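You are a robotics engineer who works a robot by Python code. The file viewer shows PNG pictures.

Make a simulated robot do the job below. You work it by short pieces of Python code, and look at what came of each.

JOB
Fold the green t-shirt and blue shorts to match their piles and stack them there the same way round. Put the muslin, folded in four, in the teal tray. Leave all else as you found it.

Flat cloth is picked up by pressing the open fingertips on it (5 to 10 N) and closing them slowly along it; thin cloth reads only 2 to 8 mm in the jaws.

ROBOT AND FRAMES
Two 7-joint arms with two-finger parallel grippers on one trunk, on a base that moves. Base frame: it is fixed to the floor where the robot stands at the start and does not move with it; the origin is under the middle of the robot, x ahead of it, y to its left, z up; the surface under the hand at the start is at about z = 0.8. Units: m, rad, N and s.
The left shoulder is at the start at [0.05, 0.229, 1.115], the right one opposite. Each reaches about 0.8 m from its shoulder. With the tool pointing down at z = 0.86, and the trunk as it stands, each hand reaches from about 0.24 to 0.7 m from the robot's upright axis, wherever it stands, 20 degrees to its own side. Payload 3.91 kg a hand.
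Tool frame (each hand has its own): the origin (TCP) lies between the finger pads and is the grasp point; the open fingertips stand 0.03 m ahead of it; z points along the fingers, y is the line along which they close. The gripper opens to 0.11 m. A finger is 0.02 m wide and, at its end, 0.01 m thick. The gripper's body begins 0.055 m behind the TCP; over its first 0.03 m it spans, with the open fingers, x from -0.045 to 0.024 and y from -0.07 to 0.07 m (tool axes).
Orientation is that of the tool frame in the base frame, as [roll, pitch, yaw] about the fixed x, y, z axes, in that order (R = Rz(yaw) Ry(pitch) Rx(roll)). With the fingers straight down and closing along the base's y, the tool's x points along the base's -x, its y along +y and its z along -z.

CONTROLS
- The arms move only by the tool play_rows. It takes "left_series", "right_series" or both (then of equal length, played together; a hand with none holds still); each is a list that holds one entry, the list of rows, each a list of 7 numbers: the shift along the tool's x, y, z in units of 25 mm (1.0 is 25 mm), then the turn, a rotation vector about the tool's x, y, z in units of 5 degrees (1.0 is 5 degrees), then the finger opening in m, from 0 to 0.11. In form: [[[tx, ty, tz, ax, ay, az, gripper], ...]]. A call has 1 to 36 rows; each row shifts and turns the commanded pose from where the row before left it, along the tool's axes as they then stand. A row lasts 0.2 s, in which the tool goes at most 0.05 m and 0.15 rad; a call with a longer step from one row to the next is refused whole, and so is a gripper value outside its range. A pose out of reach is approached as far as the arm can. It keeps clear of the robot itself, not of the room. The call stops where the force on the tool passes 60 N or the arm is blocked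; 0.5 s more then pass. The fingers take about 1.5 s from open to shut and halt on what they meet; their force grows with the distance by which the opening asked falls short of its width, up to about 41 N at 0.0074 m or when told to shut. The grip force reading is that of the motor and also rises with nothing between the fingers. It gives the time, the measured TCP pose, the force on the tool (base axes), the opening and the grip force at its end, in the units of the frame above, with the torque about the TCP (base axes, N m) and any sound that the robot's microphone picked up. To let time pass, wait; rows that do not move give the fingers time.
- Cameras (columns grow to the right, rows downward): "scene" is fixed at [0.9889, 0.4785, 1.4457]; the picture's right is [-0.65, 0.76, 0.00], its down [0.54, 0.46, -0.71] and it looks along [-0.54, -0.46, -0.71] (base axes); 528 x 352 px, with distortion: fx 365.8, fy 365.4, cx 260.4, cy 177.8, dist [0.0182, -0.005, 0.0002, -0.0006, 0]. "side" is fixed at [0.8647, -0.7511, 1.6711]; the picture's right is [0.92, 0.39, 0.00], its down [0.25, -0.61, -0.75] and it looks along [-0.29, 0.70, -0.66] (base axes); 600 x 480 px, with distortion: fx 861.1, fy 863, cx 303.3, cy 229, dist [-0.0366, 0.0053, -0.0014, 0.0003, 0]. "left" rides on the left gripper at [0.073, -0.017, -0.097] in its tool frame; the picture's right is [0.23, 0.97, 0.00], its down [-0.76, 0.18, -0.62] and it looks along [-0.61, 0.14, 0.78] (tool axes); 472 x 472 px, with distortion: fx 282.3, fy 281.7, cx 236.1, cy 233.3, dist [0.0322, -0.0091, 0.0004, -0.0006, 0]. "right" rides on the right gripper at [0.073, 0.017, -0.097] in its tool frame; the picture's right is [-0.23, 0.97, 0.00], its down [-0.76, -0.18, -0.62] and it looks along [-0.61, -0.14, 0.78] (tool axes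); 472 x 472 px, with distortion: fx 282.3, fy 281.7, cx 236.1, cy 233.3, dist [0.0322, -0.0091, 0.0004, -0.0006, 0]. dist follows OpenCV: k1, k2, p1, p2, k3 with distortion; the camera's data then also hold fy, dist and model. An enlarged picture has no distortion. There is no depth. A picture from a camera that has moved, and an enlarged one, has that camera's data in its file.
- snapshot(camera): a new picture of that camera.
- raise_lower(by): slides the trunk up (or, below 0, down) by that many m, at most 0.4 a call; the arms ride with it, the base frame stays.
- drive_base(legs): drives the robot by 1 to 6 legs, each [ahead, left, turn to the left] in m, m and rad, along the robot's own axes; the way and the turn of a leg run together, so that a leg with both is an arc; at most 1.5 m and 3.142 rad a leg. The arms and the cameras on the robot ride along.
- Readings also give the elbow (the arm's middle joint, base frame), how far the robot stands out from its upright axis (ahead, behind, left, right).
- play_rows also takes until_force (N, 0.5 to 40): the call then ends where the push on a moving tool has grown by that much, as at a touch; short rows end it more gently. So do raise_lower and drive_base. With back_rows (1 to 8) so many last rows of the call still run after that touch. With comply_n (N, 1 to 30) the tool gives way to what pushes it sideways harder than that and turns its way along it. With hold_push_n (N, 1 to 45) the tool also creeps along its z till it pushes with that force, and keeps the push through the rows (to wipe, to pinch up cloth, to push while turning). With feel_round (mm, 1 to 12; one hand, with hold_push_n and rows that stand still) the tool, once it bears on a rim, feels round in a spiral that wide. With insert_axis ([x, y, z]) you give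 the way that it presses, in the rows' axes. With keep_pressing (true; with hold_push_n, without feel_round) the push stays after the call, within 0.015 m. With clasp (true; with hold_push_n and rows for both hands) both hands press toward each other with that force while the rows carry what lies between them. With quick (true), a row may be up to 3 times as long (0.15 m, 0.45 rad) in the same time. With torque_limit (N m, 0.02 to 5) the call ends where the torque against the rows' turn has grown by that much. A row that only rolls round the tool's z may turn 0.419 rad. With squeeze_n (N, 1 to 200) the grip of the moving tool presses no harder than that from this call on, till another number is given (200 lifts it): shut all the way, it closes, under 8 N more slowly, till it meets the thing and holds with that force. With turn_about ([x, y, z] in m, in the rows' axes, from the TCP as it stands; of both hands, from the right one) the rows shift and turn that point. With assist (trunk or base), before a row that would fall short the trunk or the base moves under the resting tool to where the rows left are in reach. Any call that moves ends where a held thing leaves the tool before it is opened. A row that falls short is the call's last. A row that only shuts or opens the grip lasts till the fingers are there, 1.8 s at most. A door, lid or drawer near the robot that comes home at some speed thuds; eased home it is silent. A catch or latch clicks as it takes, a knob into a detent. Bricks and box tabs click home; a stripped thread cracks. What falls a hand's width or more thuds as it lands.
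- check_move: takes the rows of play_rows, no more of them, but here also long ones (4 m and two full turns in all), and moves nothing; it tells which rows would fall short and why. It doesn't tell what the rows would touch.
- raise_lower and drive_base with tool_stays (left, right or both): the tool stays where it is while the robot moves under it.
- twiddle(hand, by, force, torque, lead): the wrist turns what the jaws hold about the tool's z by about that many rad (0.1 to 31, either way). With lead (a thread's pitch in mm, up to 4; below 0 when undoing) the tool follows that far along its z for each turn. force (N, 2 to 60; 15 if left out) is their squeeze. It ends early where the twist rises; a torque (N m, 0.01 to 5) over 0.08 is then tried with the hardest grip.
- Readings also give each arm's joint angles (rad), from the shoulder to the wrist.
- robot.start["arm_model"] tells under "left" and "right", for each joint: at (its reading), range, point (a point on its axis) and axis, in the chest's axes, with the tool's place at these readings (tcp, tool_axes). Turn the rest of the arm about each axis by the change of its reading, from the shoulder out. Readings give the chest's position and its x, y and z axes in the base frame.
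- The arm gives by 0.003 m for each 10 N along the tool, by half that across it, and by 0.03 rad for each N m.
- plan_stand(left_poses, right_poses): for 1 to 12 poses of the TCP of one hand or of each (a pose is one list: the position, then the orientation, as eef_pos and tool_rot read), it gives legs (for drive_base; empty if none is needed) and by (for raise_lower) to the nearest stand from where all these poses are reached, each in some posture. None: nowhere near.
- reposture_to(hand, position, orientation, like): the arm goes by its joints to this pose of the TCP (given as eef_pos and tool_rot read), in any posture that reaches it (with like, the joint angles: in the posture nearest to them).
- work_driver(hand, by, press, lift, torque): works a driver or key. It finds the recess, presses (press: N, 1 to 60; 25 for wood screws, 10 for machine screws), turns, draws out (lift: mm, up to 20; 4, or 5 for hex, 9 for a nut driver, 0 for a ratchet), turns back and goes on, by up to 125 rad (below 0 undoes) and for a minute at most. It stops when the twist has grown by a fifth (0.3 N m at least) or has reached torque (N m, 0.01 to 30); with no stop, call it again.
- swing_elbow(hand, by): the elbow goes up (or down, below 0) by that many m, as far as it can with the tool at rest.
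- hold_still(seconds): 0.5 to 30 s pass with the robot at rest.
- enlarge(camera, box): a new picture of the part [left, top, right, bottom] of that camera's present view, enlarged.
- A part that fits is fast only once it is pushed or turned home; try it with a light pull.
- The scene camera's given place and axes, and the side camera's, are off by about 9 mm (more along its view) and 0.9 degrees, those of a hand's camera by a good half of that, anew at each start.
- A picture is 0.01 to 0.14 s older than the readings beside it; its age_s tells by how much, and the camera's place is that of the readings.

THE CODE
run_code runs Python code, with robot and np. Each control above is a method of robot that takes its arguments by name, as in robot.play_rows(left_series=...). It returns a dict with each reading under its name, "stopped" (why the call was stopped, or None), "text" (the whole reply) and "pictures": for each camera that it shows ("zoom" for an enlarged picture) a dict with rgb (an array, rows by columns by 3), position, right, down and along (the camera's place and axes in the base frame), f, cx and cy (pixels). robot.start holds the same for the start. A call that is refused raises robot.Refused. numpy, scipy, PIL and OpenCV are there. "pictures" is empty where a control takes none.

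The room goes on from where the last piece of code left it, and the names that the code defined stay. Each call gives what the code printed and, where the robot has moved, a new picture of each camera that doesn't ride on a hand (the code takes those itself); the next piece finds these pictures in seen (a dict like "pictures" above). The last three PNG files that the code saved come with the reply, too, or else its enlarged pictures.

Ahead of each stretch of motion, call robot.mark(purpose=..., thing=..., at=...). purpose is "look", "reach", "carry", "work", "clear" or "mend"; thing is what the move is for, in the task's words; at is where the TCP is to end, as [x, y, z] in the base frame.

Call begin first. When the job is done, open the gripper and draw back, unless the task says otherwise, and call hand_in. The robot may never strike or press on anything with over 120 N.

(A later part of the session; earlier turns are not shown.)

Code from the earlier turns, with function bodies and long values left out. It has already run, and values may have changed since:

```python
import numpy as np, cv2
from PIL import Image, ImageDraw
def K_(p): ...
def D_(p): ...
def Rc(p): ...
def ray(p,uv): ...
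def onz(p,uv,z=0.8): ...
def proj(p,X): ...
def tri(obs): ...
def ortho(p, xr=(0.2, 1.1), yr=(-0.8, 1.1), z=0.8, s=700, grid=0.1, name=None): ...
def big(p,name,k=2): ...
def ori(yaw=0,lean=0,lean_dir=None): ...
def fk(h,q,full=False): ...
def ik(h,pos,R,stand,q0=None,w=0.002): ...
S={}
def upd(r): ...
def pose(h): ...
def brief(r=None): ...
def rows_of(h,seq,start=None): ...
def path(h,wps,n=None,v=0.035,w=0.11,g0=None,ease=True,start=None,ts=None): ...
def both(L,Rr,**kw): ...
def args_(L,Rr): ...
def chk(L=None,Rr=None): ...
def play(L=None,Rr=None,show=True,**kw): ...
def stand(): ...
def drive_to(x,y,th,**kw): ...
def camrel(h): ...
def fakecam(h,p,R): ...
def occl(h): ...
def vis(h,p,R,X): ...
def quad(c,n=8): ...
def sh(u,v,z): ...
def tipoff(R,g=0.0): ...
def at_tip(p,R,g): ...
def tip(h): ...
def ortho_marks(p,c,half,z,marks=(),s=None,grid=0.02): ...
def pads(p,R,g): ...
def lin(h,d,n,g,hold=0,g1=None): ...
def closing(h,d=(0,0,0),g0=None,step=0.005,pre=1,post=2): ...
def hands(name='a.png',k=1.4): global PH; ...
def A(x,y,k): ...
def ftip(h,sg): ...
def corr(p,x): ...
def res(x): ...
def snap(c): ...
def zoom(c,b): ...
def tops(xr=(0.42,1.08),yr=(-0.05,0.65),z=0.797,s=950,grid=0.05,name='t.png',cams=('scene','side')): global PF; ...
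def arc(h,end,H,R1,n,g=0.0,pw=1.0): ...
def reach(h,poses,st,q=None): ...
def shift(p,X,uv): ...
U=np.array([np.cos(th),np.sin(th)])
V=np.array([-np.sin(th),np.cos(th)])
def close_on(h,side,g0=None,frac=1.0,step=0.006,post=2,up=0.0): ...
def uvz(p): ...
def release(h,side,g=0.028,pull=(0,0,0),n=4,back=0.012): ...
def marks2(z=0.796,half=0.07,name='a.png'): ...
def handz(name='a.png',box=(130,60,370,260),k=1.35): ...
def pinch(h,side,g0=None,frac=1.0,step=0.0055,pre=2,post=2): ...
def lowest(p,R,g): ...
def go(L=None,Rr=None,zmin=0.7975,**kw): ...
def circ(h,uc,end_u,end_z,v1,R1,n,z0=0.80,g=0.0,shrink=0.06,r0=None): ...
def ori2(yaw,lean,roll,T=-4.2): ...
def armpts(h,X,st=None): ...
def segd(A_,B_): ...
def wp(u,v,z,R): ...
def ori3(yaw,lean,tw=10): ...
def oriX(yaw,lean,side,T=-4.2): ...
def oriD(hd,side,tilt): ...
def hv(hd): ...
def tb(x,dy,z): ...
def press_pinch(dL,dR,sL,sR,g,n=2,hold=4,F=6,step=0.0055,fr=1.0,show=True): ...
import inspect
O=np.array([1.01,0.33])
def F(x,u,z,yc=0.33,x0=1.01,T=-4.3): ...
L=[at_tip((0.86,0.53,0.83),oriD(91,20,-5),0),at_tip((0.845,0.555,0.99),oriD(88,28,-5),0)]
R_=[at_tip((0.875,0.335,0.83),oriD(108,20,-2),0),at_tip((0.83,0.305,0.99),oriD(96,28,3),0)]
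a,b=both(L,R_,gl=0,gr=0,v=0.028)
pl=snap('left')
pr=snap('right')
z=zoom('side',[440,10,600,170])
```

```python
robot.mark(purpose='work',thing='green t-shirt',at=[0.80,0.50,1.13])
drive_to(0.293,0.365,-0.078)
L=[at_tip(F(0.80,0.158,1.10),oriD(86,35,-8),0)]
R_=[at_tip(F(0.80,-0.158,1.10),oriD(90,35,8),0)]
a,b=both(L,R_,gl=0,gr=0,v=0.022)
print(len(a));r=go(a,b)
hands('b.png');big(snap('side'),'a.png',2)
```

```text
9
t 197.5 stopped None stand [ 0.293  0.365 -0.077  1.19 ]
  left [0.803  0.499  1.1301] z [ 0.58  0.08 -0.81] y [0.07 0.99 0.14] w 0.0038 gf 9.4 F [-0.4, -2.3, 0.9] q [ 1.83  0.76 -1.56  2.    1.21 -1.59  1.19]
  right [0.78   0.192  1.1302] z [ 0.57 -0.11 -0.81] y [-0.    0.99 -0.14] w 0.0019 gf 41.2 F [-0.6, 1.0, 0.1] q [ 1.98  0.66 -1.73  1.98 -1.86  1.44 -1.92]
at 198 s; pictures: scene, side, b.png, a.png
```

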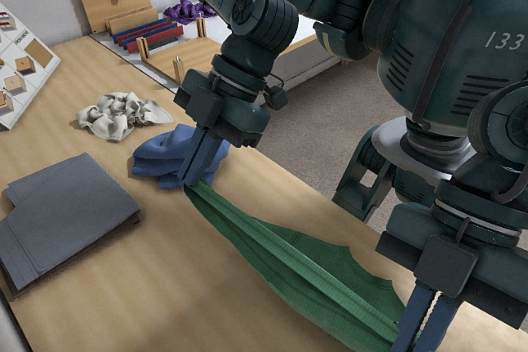

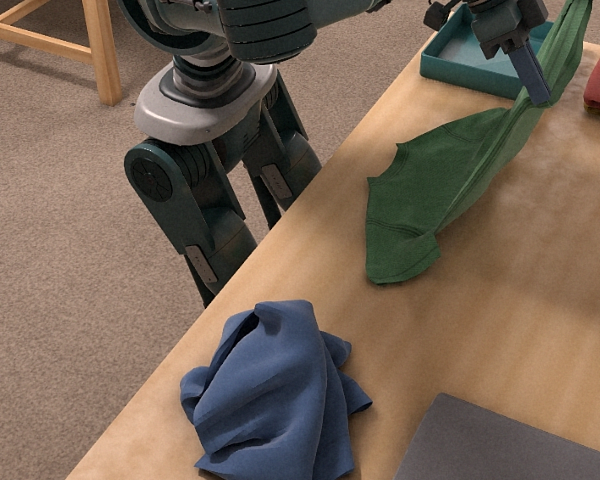

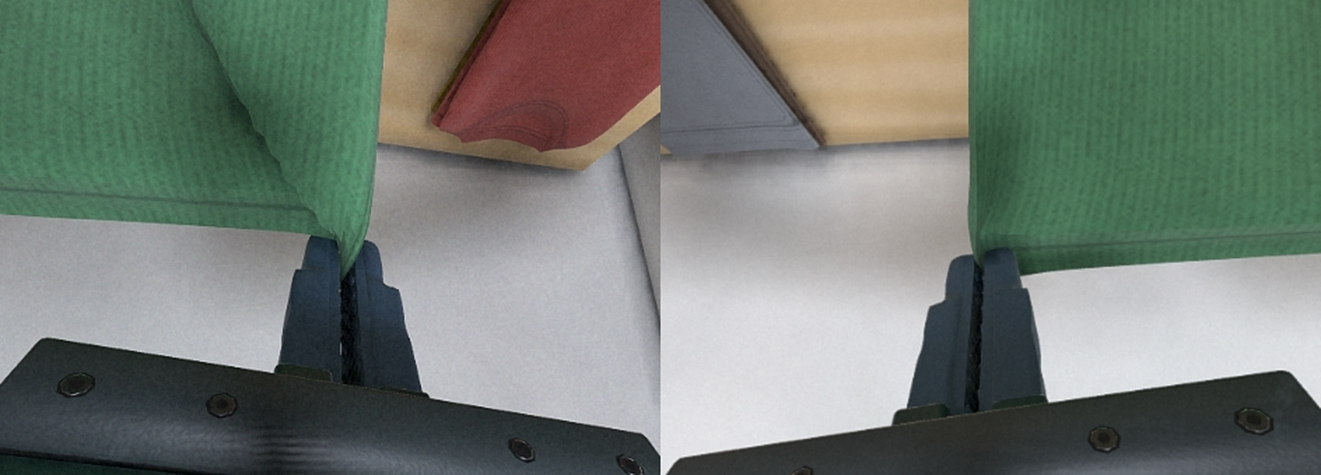

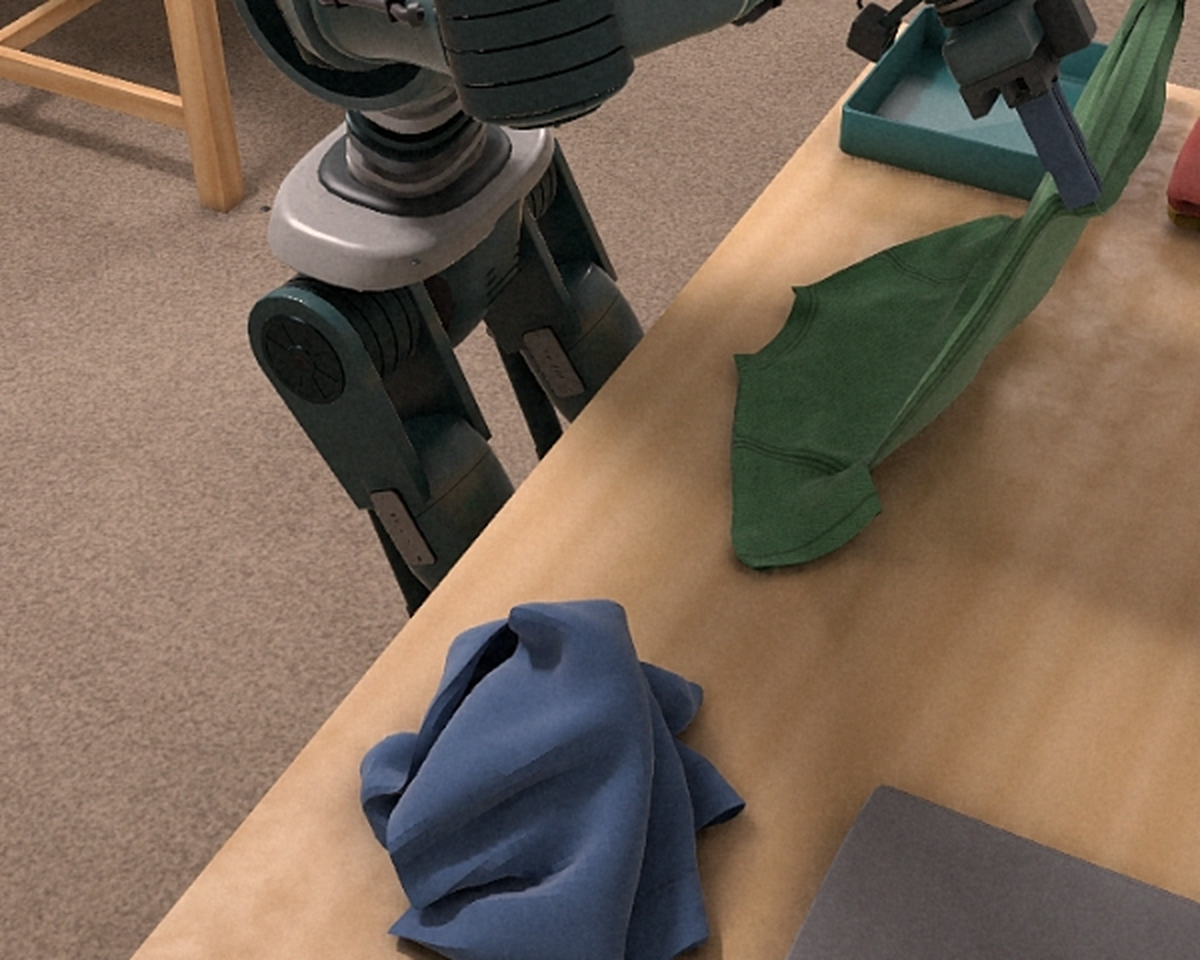

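```python
tops(xr=(0.42,0.85),yr=(0.0,0.75),s=1000);print(tip('left'),tip('right'))
```

```text
[0.81216246 0.50267089 1.10005713] [0.78901566 0.18779503 1.10018274]
at 199 s; pictures: t.png
```

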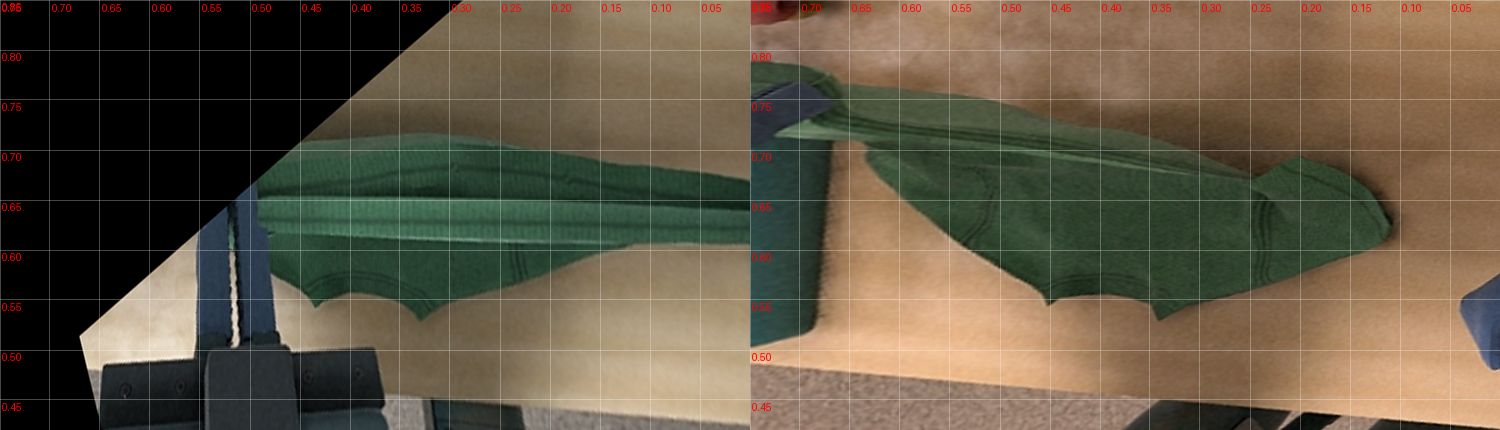

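```python
robot.mark(purpose='work',thing='green t-shirt',at=[1.01,0.485,0.845])
upd(robot.raise_lower(by=-0.075,tool_stays='both'));brief()
def F(x,u,z,yc=0.332,x0=1.012,T=-5.5):
    a=np.radians(T);return np.array([x0+(x-x0)*np.cos(a)-u*np.sin(a), yc+(x-x0)*np.sin(a)+u*np.cos(a), z])
pts=[(0.875,1.04),(0.957,0.925),(1.0,0.84),(1.012,0.812)]
L=[at_tip(F(x,0.158,z),oriD(85,36+0.5*i,-8),0) for i,(x,z) in enumerate(pts)]
R_=[at_tip(F(x,-0.158,z),oriD(88,36+0.5*i,8),0) for i,(x,z) in enumerate(pts)]
a,b=both(L,R_,gl=0,gr=0,v=0.025)
print(len(a));r=go(a,b)
hands('b.png');tops(xr=(0.42,1.08),yr=(0.0,0.75),s=1000)
```

```text
t 200.5 stopped None stand [ 0.293  0.365 -0.077  1.116]
  left [0.8035 0.4979 1.1308] z [ 0.58  0.08 -0.81] y [0.07 0.99 0.14] w 0.0038 gf 9.6 F [-0.5, -2.1, 1.0] q [ 1.96  0.71 -1.48  1.9   1.35 -1.68  1.1 ]
  right [0.7799 0.1916 1.1305] z [ 0.57 -0.11 -0.81] y [-0.    0.99 -0.14] w 0.0019 gf 40.7 F [-0.7, 1.1, 0.1] q [ 2.1   0.64 -1.66  1.88 -1.7   1.52 -2.04]
19
t 205.7 stopped None stand [ 0.293  0.365 -0.077  1.113]
  left [1.0175 0.4864 0.8424] z [ 0.62  0.06 -0.79] y [0.08 0.99 0.14] w 0.0038 gf 9.5 F [-0.6, -2.5, 1.4] q [ 1.4   0.32 -1.68  0.91  0.96 -0.92  0.81]
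  right [0.9869 0.1797 0.8413] z [ 0.6  -0.13 -0.79] y [ 0.03  0.99 -0.14] w 0.0019 gf 41.1 F [-0.9, 0.7, 1.1] q [ 1.48  0.23 -1.87  0.91 -2.07  0.88 -2.24]
at 206 s; pictures: scene, side, b.png, t.png
```

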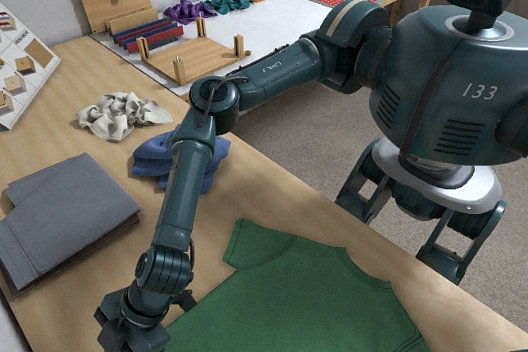

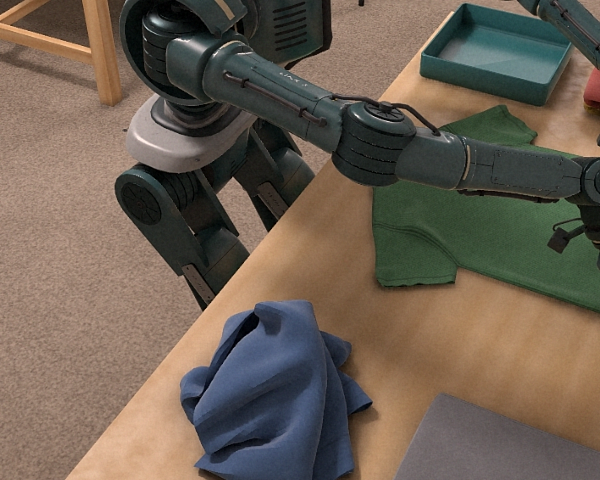

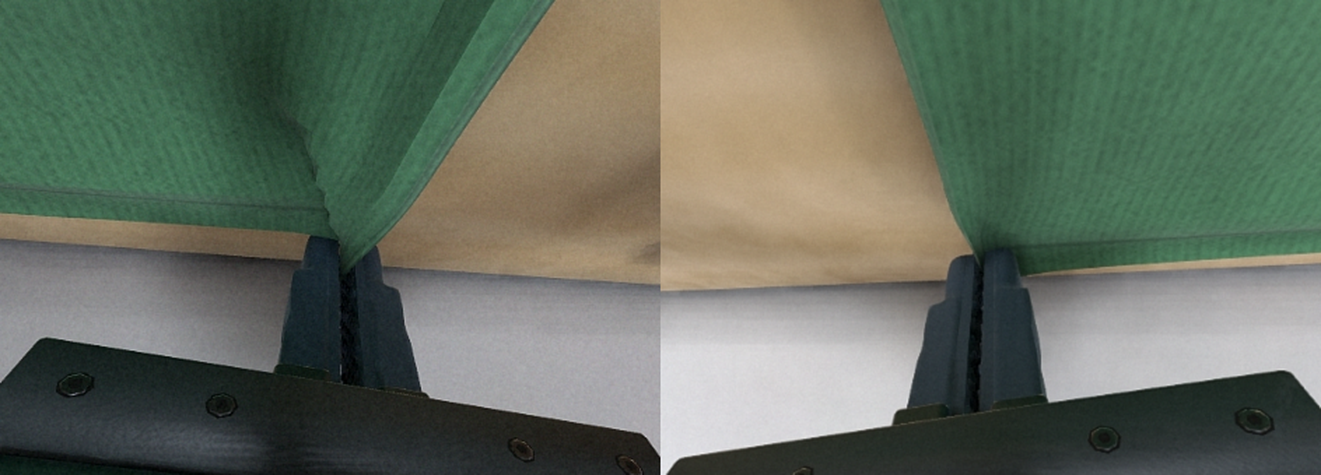

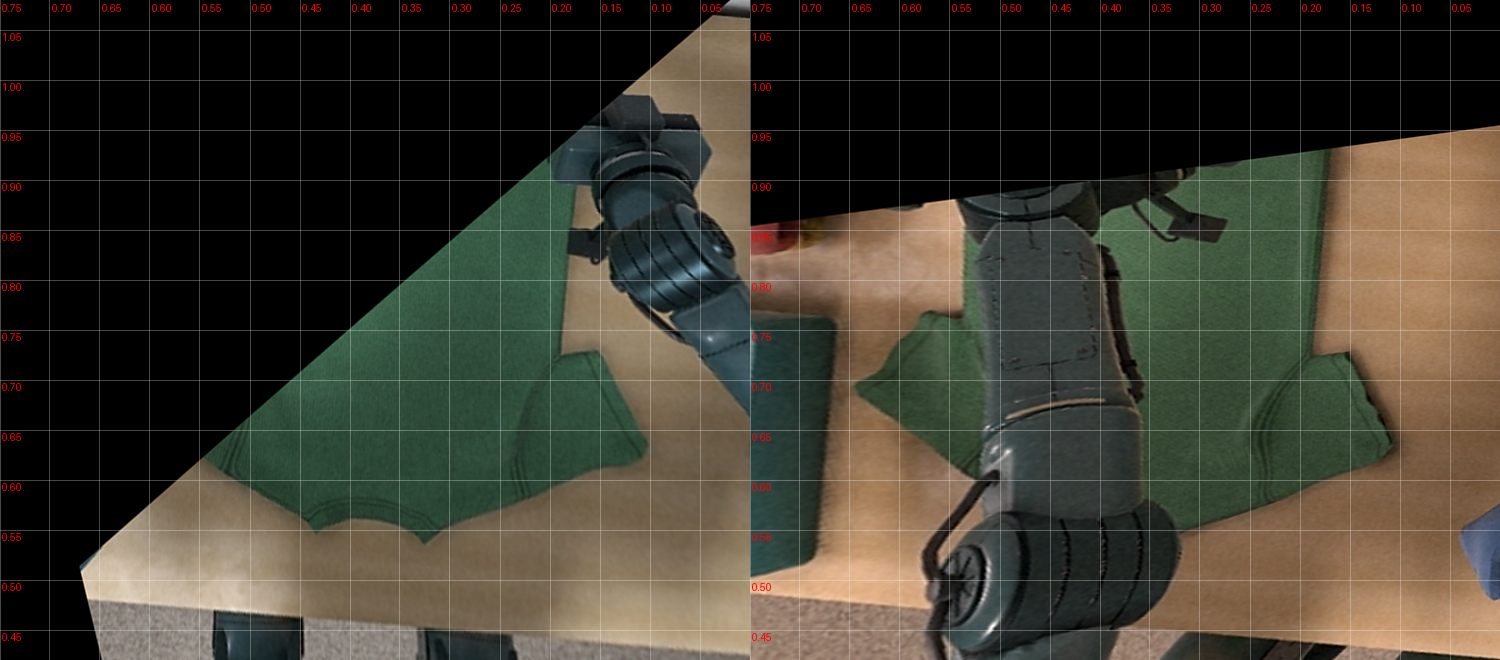

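```python
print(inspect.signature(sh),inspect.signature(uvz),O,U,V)
T_=np.radians(-5.3);O=np.array([1.012,0.337,0]);U=np.array([-np.sin(T_),np.cos(T_),0]);V=np.array([np.cos(T_),np.sin(T_),0])
def sh(u,v,z): return O+u*U+v*V+np.array([0,0,z])
def uvz(p): d=np.array(p)-O;return np.array([d@U,d@V,p[2]])
print(uvz(tip('left')),uvz(tip('right')))
robot.mark(purpose='work',thing='green t-shirt',at=sh(-0.036,-0.022,0.845).tolist())
b=circ('right',-0.1,-0.036,0.817,-0.022,oriD(85,33,10),11)
r=go(None,b)
hands('b.png');tops(xr=(0.42,1.08),yr=(0.0,0.75),s=1000)
```

```text
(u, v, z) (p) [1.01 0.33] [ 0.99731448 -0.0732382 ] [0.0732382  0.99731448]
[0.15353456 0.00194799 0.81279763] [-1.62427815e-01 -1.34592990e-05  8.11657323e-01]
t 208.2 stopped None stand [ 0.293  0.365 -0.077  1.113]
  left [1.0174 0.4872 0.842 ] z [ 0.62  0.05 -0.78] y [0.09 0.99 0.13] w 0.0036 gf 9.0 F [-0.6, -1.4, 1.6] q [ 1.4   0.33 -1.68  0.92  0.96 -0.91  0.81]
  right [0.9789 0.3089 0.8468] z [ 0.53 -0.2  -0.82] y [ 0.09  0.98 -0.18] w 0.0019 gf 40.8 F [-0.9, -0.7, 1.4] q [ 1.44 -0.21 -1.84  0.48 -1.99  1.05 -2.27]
at 208 s; pictures: scene, side, b.png, t.png
```

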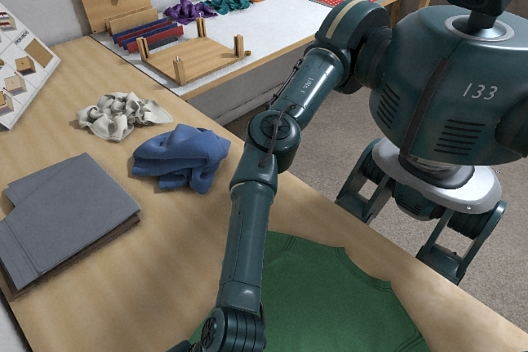

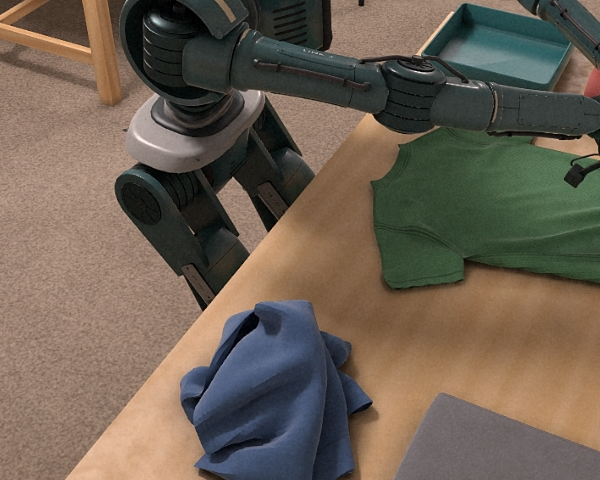

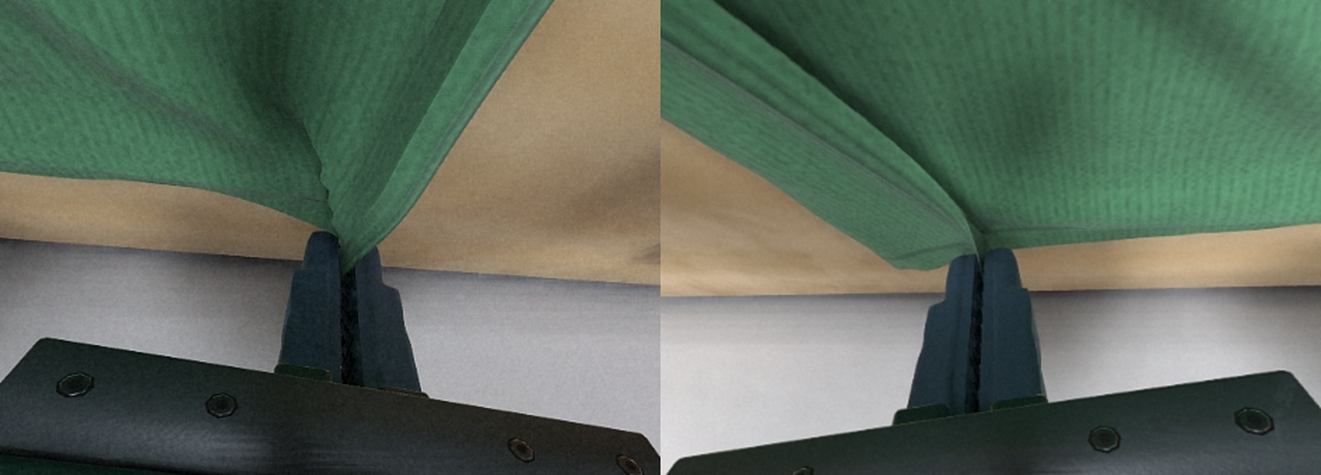

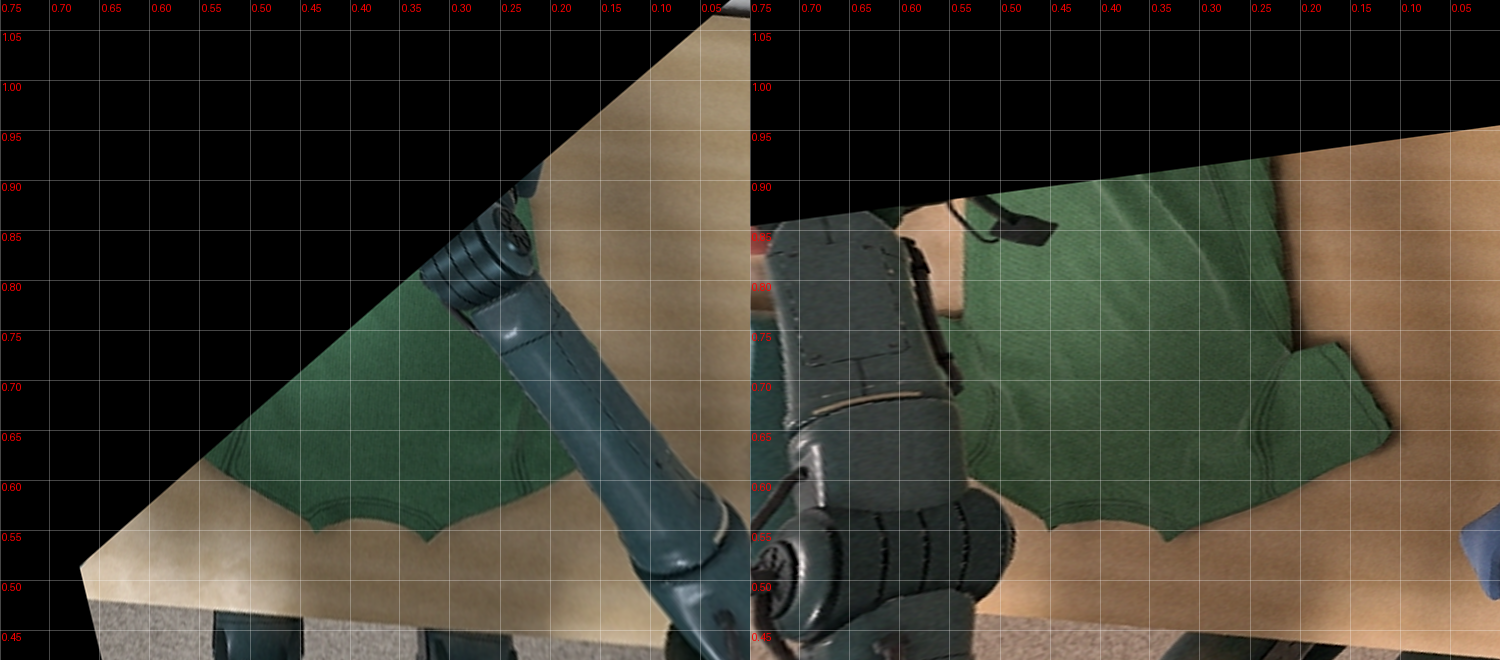

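```python
ims=[np.array(ortho(snap(h),(0.88,1.06),(0.18,0.56),0.802,2200,0.02)) for h in('left','right')]
Image.fromarray(np.vstack(ims)).save('a.png')
z=zoom('side',[420,130,600,310]);Image.fromarray(z['rgb']).resize((900,720)).save('b.png');print(z['rgb'].shape)
```

```text
(479, 600, 3)
at 208 s; pictures: a.png, b.png
```

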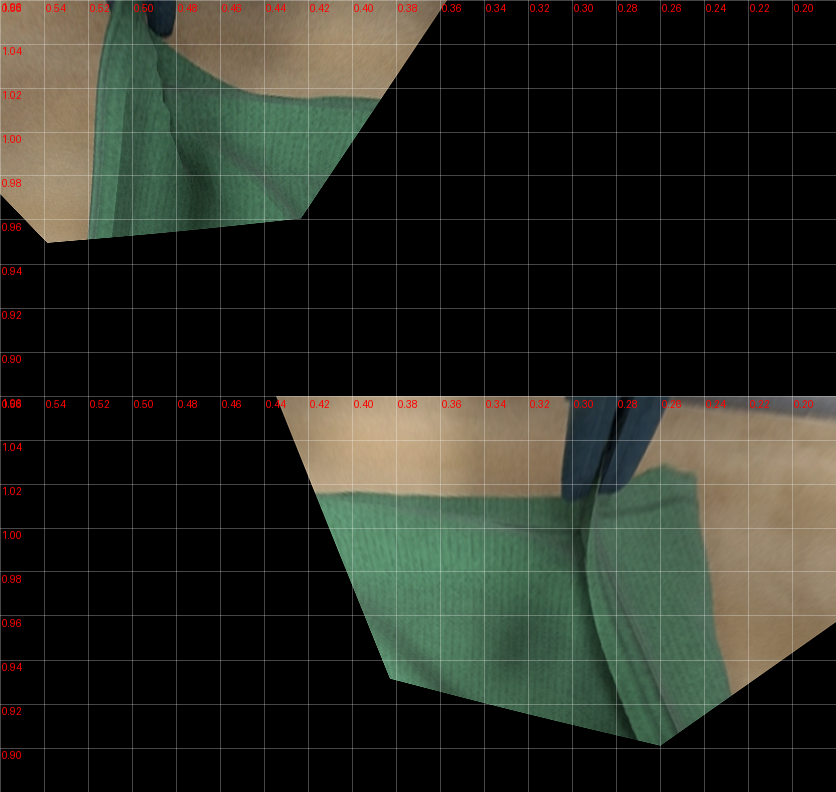

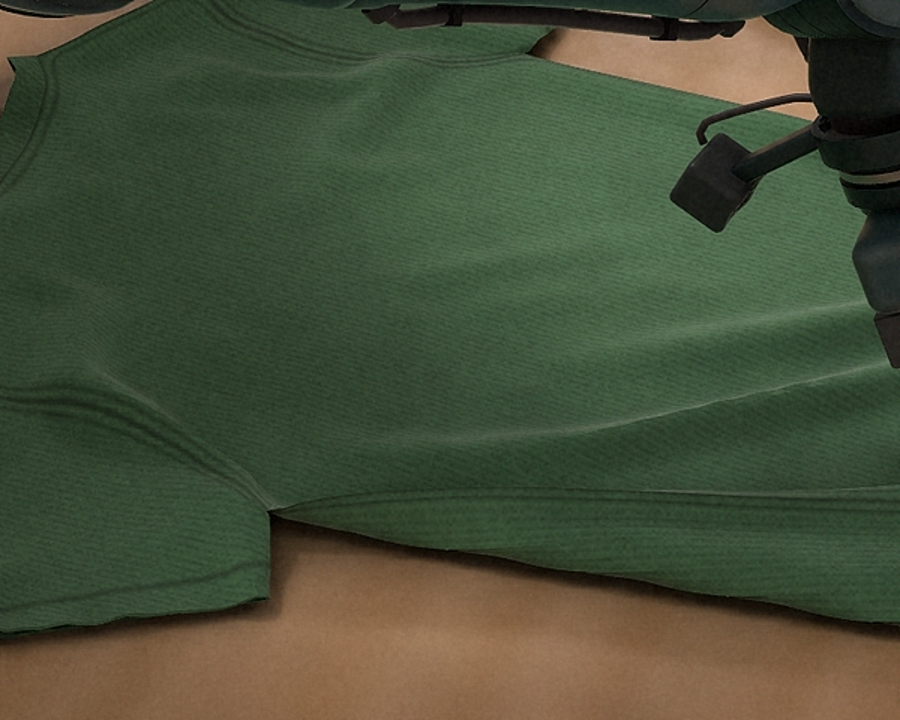

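```python
robot.mark(purpose='clear',thing='green t-shirt',at=[0.90,0.24,0.92])
b=release('right',-1,g=0.026,pull=(0,0.003,-0.005),n=4,back=0.012)
p,R,g=b[-1]
b+=path('right',[(p+[-0.008,0,0.03],R,0.03),(p+[-0.04,-0.06,0.07],R,0.034)],start=(p,R),g0=g,n=5)
r=go(None,b)
hands('b.png');z=zoom('side',[400,110,600,310]);Image.fromarray(z['rgb']).resize((900,720)).save('a.png')
```

```text
t 211.5 stopped None stand [ 0.293  0.365 -0.077  1.113]
  left [1.0174 0.4872 0.8419] z [ 0.62  0.05 -0.78] y [0.09 0.99 0.13] w 0.0036 gf 9.0 F [-0.5, -1.2, 1.4] q [ 1.4   0.33 -1.68  0.92  0.96 -0.91  0.81]
  right [0.9344 0.2644 0.9187] z [ 0.53 -0.2  -0.82] y [ 0.09  0.98 -0.18] w 0.0324 gf 0.1 F [-0.3, -0.6, 1.4] q [ 1.65  0.14 -1.84  1.14 -2.    1.22 -2.04]
at 212 s; pictures: scene, side, b.png, a.png
```

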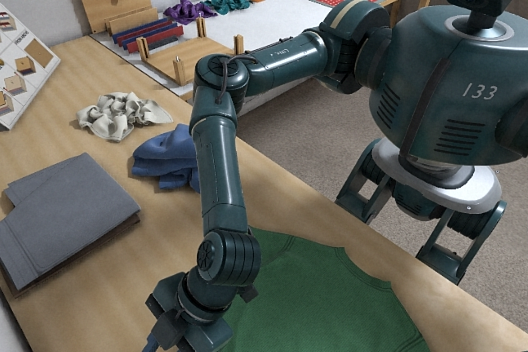

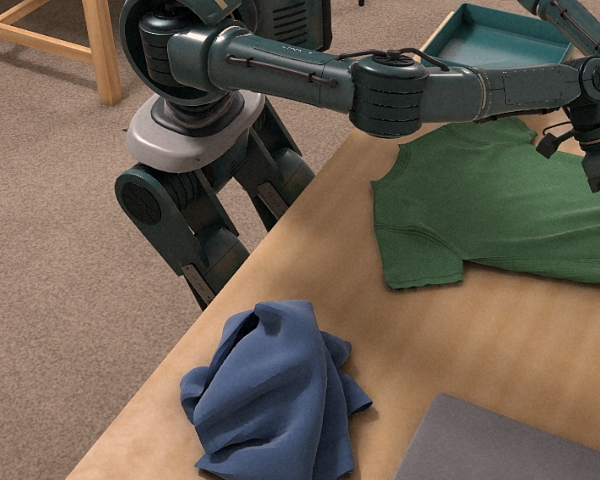

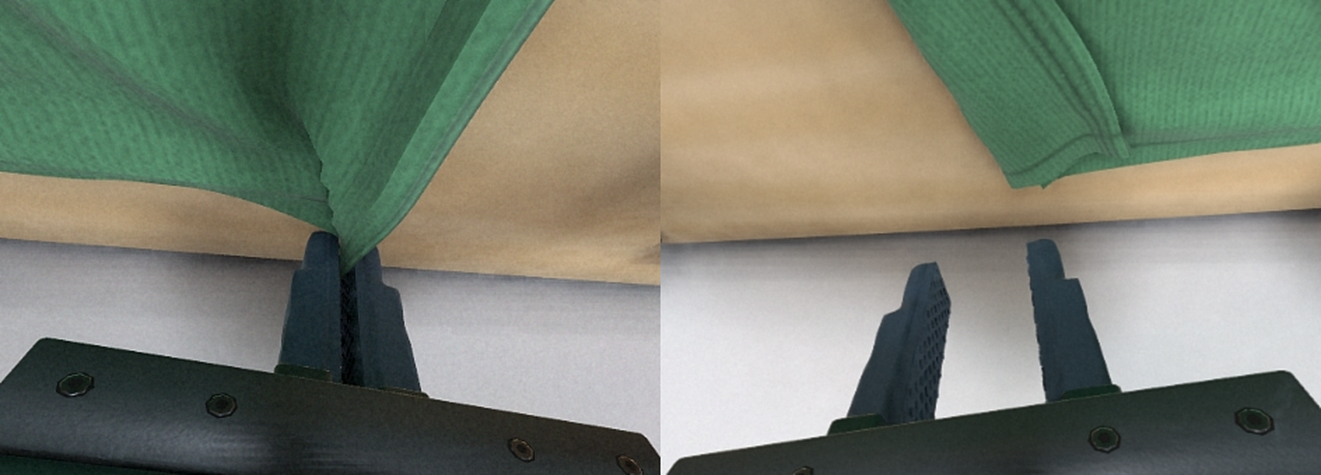

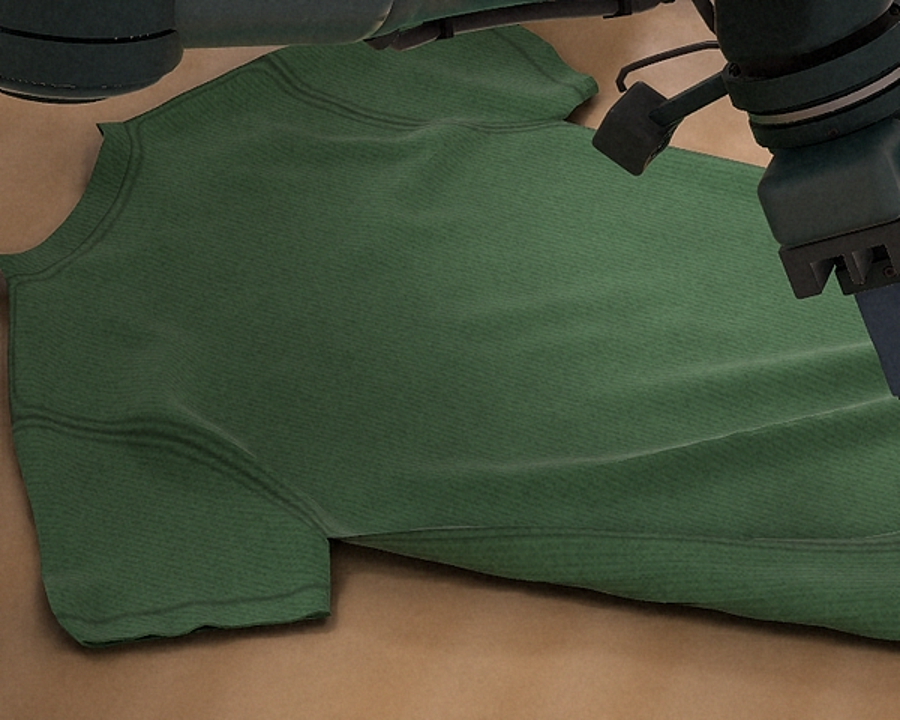

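```python
robot.mark(purpose='work',thing='green t-shirt',at=sh(0.047,-0.016,0.845).tolist())
a=circ('left',0.1,0.047,0.818,-0.016,oriD(85,36,-8),12)
Rs=oriD(85,5,-2.5)
b=path('right',[at_tip((0.80,0.17,0.89),oriD(85,20,3),0.036),at_tip((0.652,0.116,0.835),Rs,0.038)],n=12)
r=go(a,b)
ims=[np.array(ortho(snap('left'),(0.88,1.06),(0.22,0.56),0.802,2200,0.02))]
Image.fromarray(np.vstack(ims)).save('b.png')
p=snap('right');ortho_marks(p,tip('right'),0.08,0.796,pads(*pose('right'),S['right_width'])).save('a.png');hands('t.png')
```

```text
t 214.5 stopped None stand [ 0.293  0.365 -0.077  1.114]
  left [0.9907 0.3821 0.8473] z [ 0.59  0.06 -0.8 ] y [0.09 0.99 0.14] w 0.0036 gf 9.2 F [-0.6, -0.9, 1.6] q [ 1.42  0.09 -1.71  0.84  0.96 -1.03  0.94]
  right [0.6548 0.1149 0.8653] z [ 0.09  0.04 -1.  ] y [0.08 1.   0.04] w 0.0384 gf 0.1 F [-0.4, -0.2, 0.2] q [ 1.67  1.04 -1.9   2.18 -1.74  1.26 -1.97]
at 215 s; pictures: scene, side, b.png, a.png, t.png
```

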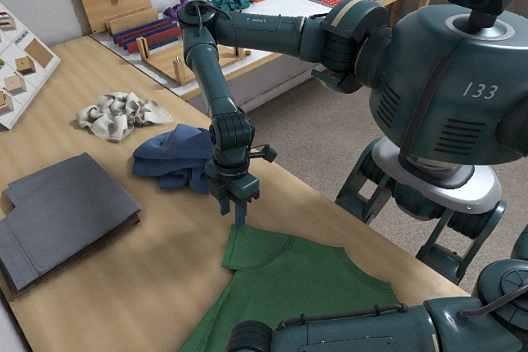

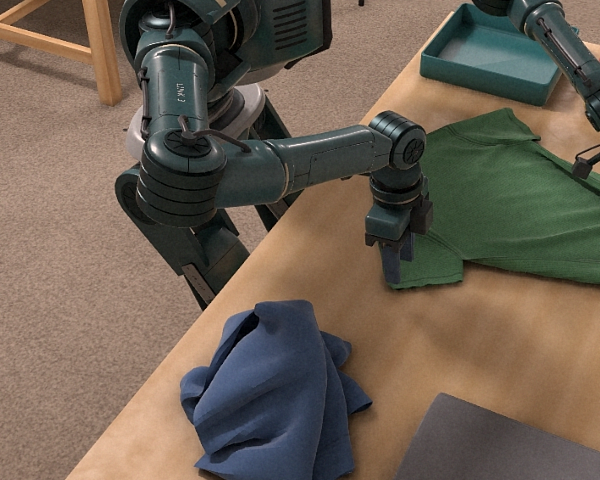

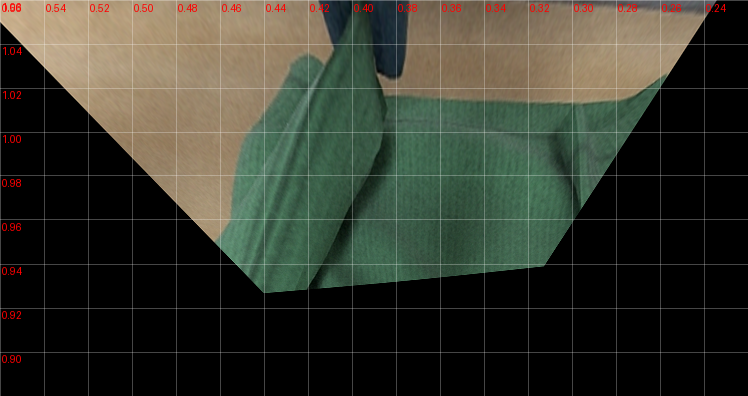

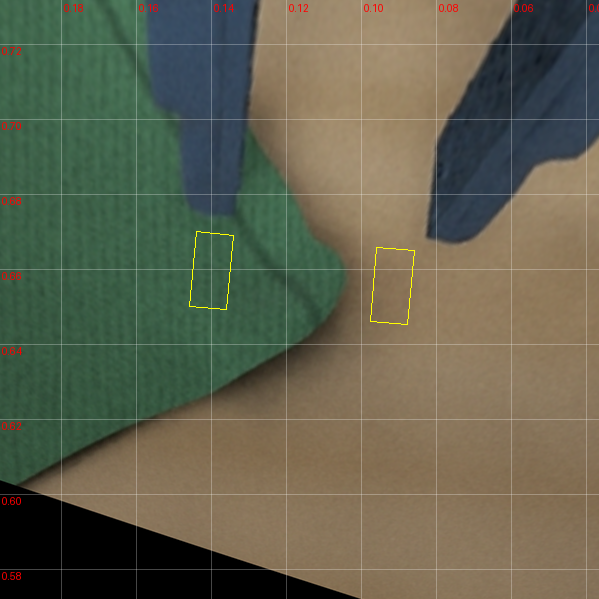

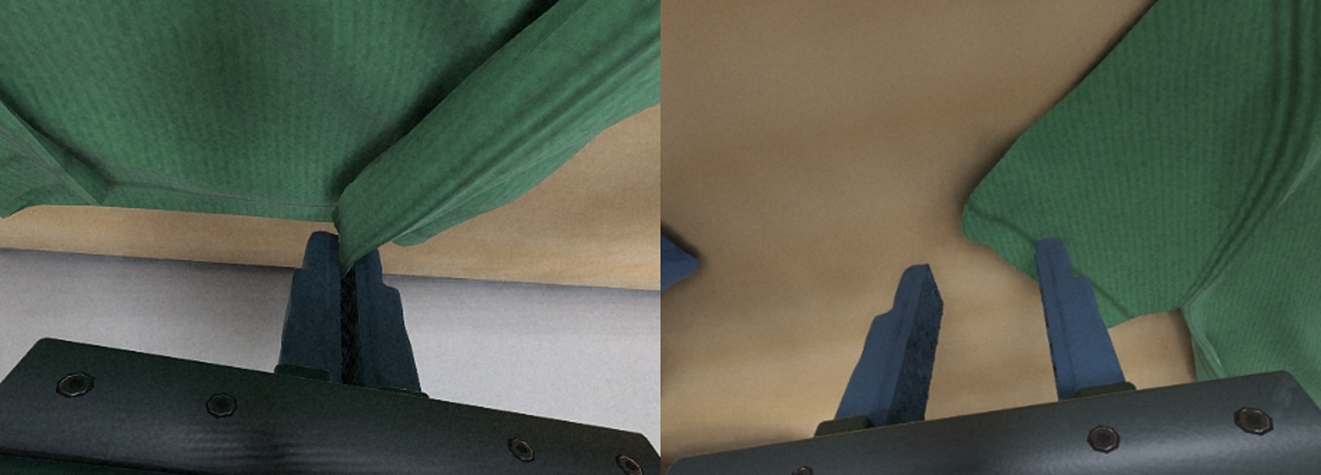

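```python
tops(xr=(0.48,0.95),yr=(0.05,0.80),s=1500,cams=('side',))
```

```text
at 215 s; pictures: t.png
```

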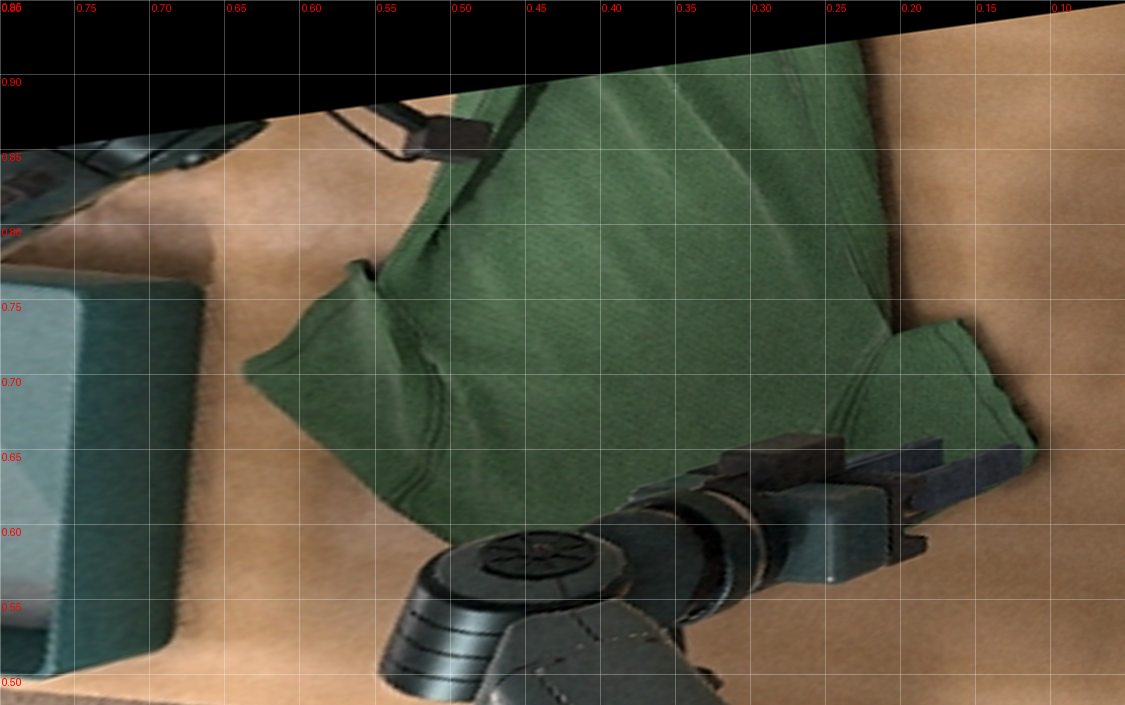

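```python
robot.mark(purpose='reach',thing='green t-shirt',at=[0.71,0.60,0.89])
a=release('left',1,g=0.026,pull=(0.002,-0.013,-0.004),n=4,back=0.012)
p,R,g=a[-1]
a+=path('left',[(p+[-0.008,0,0.03],R,0.03),(p+[-0.045,0.04,0.07],R,0.034)],start=(p,R),g0=g,n=4)
r=go(a,None)
ims=[np.array(ortho(snap('left'),(0.88,1.06),(0.22,0.56),0.802,2200,0.02))]
Image.fromarray(np.vstack(ims)).save('b.png');handz('a.png',box=(60,0,420,260))
```

```text
t 217.4 stopped None stand [ 0.293  0.365 -0.077  1.115]
  left [0.9396 0.397  0.9216] z [ 0.6   0.06 -0.8 ] y [0.09 0.99 0.14] w 0.0329 gf 0.1 F [-0.5, -1.3, 1.3] q [ 1.55  0.3  -1.68  1.3   0.96 -1.24  1.08]
  right [0.6552 0.1149 0.8656] z [ 0.09  0.03 -1.  ] y [0.09 1.   0.04] w 0.0384 gf 0.1 F [-0.2, 0.3, -0.1] q [ 1.67  1.04 -1.91  2.17 -1.74  1.26 -1.97]
at 217 s; pictures: scene, side, b.png, a.png
```

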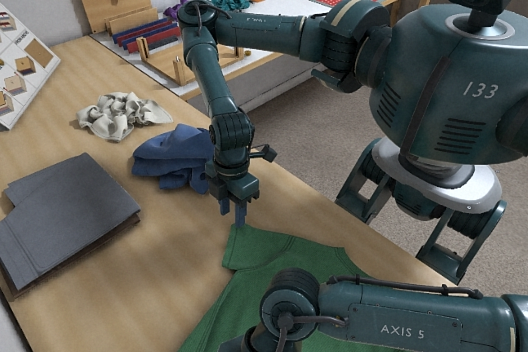

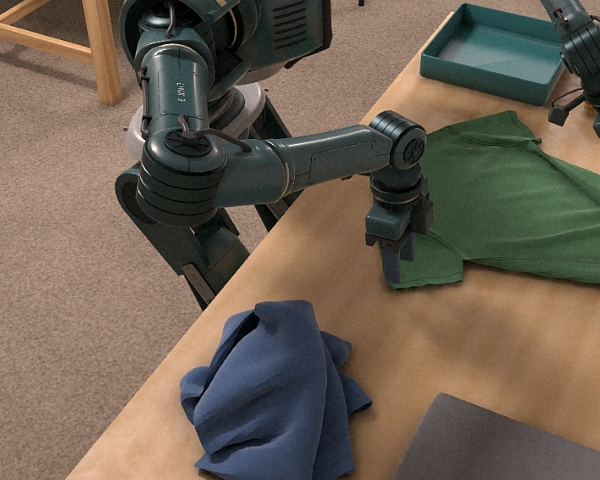

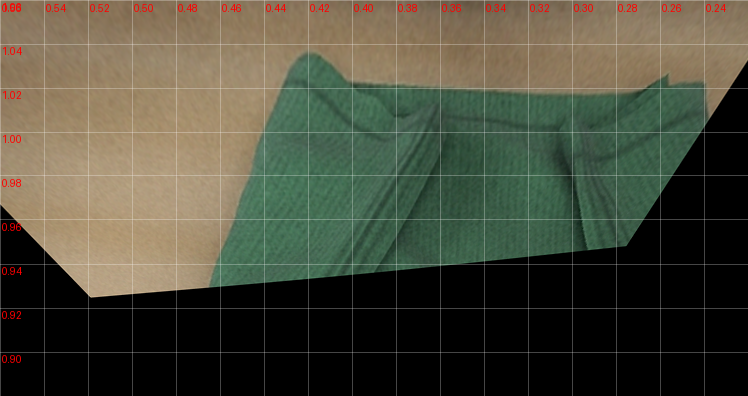

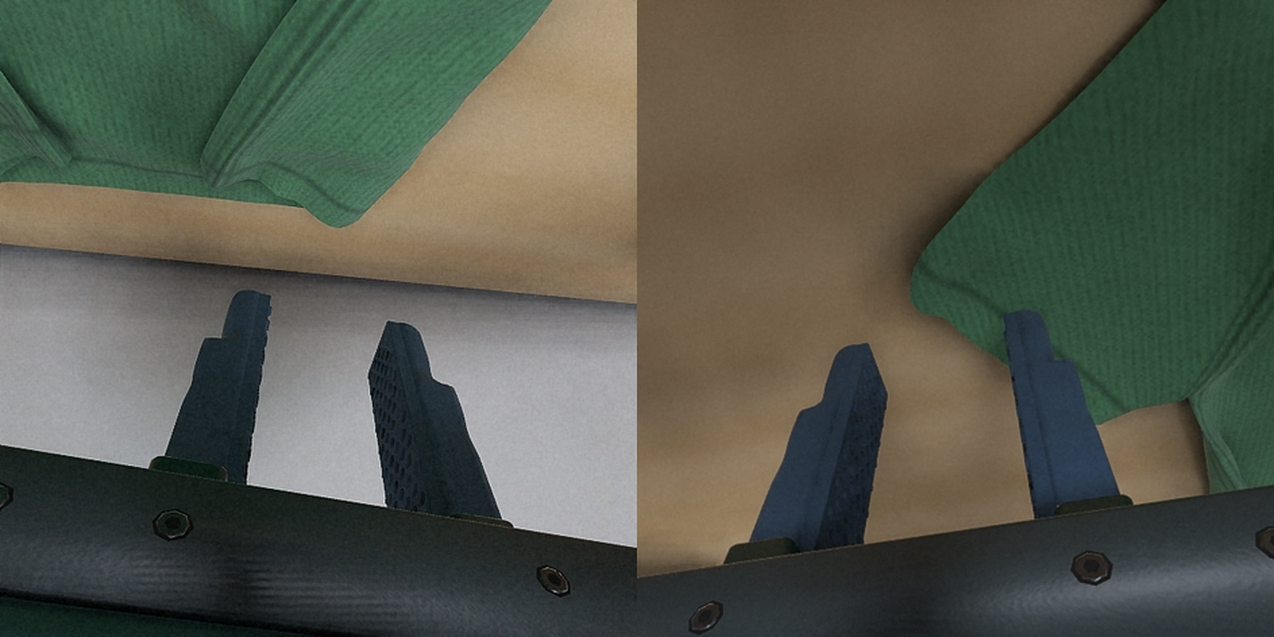

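```python
robot.mark(purpose='reach',thing='green t-shirt',at=[0.708,0.607,0.875])
a=path('left',[at_tip((0.82,0.53,0.90),oriD(82,20,-3),0.034),at_tip((0.708,0.603,0.845),oriD(78,5,2.5),0.034)],n=10)
r=go(a,None)
marks2(half=0.08);hands('b.png')
```

```text
t 219.9 stopped None stand [ 0.293  0.365 -0.077  1.115]
  left [0.7107 0.6023 0.8766] z [ 0.08 -0.06 -1.  ] y [ 0.21  0.98 -0.04] w 0.0329 gf 0.1 F [0.1, 0.0, 0.2] q [ 1.5   1.17 -1.66  2.09  1.43 -1.36  0.81]
  right [0.6552 0.1149 0.8656] z [ 0.09  0.04 -1.  ] y [0.08 1.   0.04] w 0.0384 gf 0.0 F [0.2, -0.1, 0.0] q [ 1.67  1.04 -1.9   2.17 -1.74  1.26 -1.97]
at 220 s; pictures: scene, side, a.png, b.png
```

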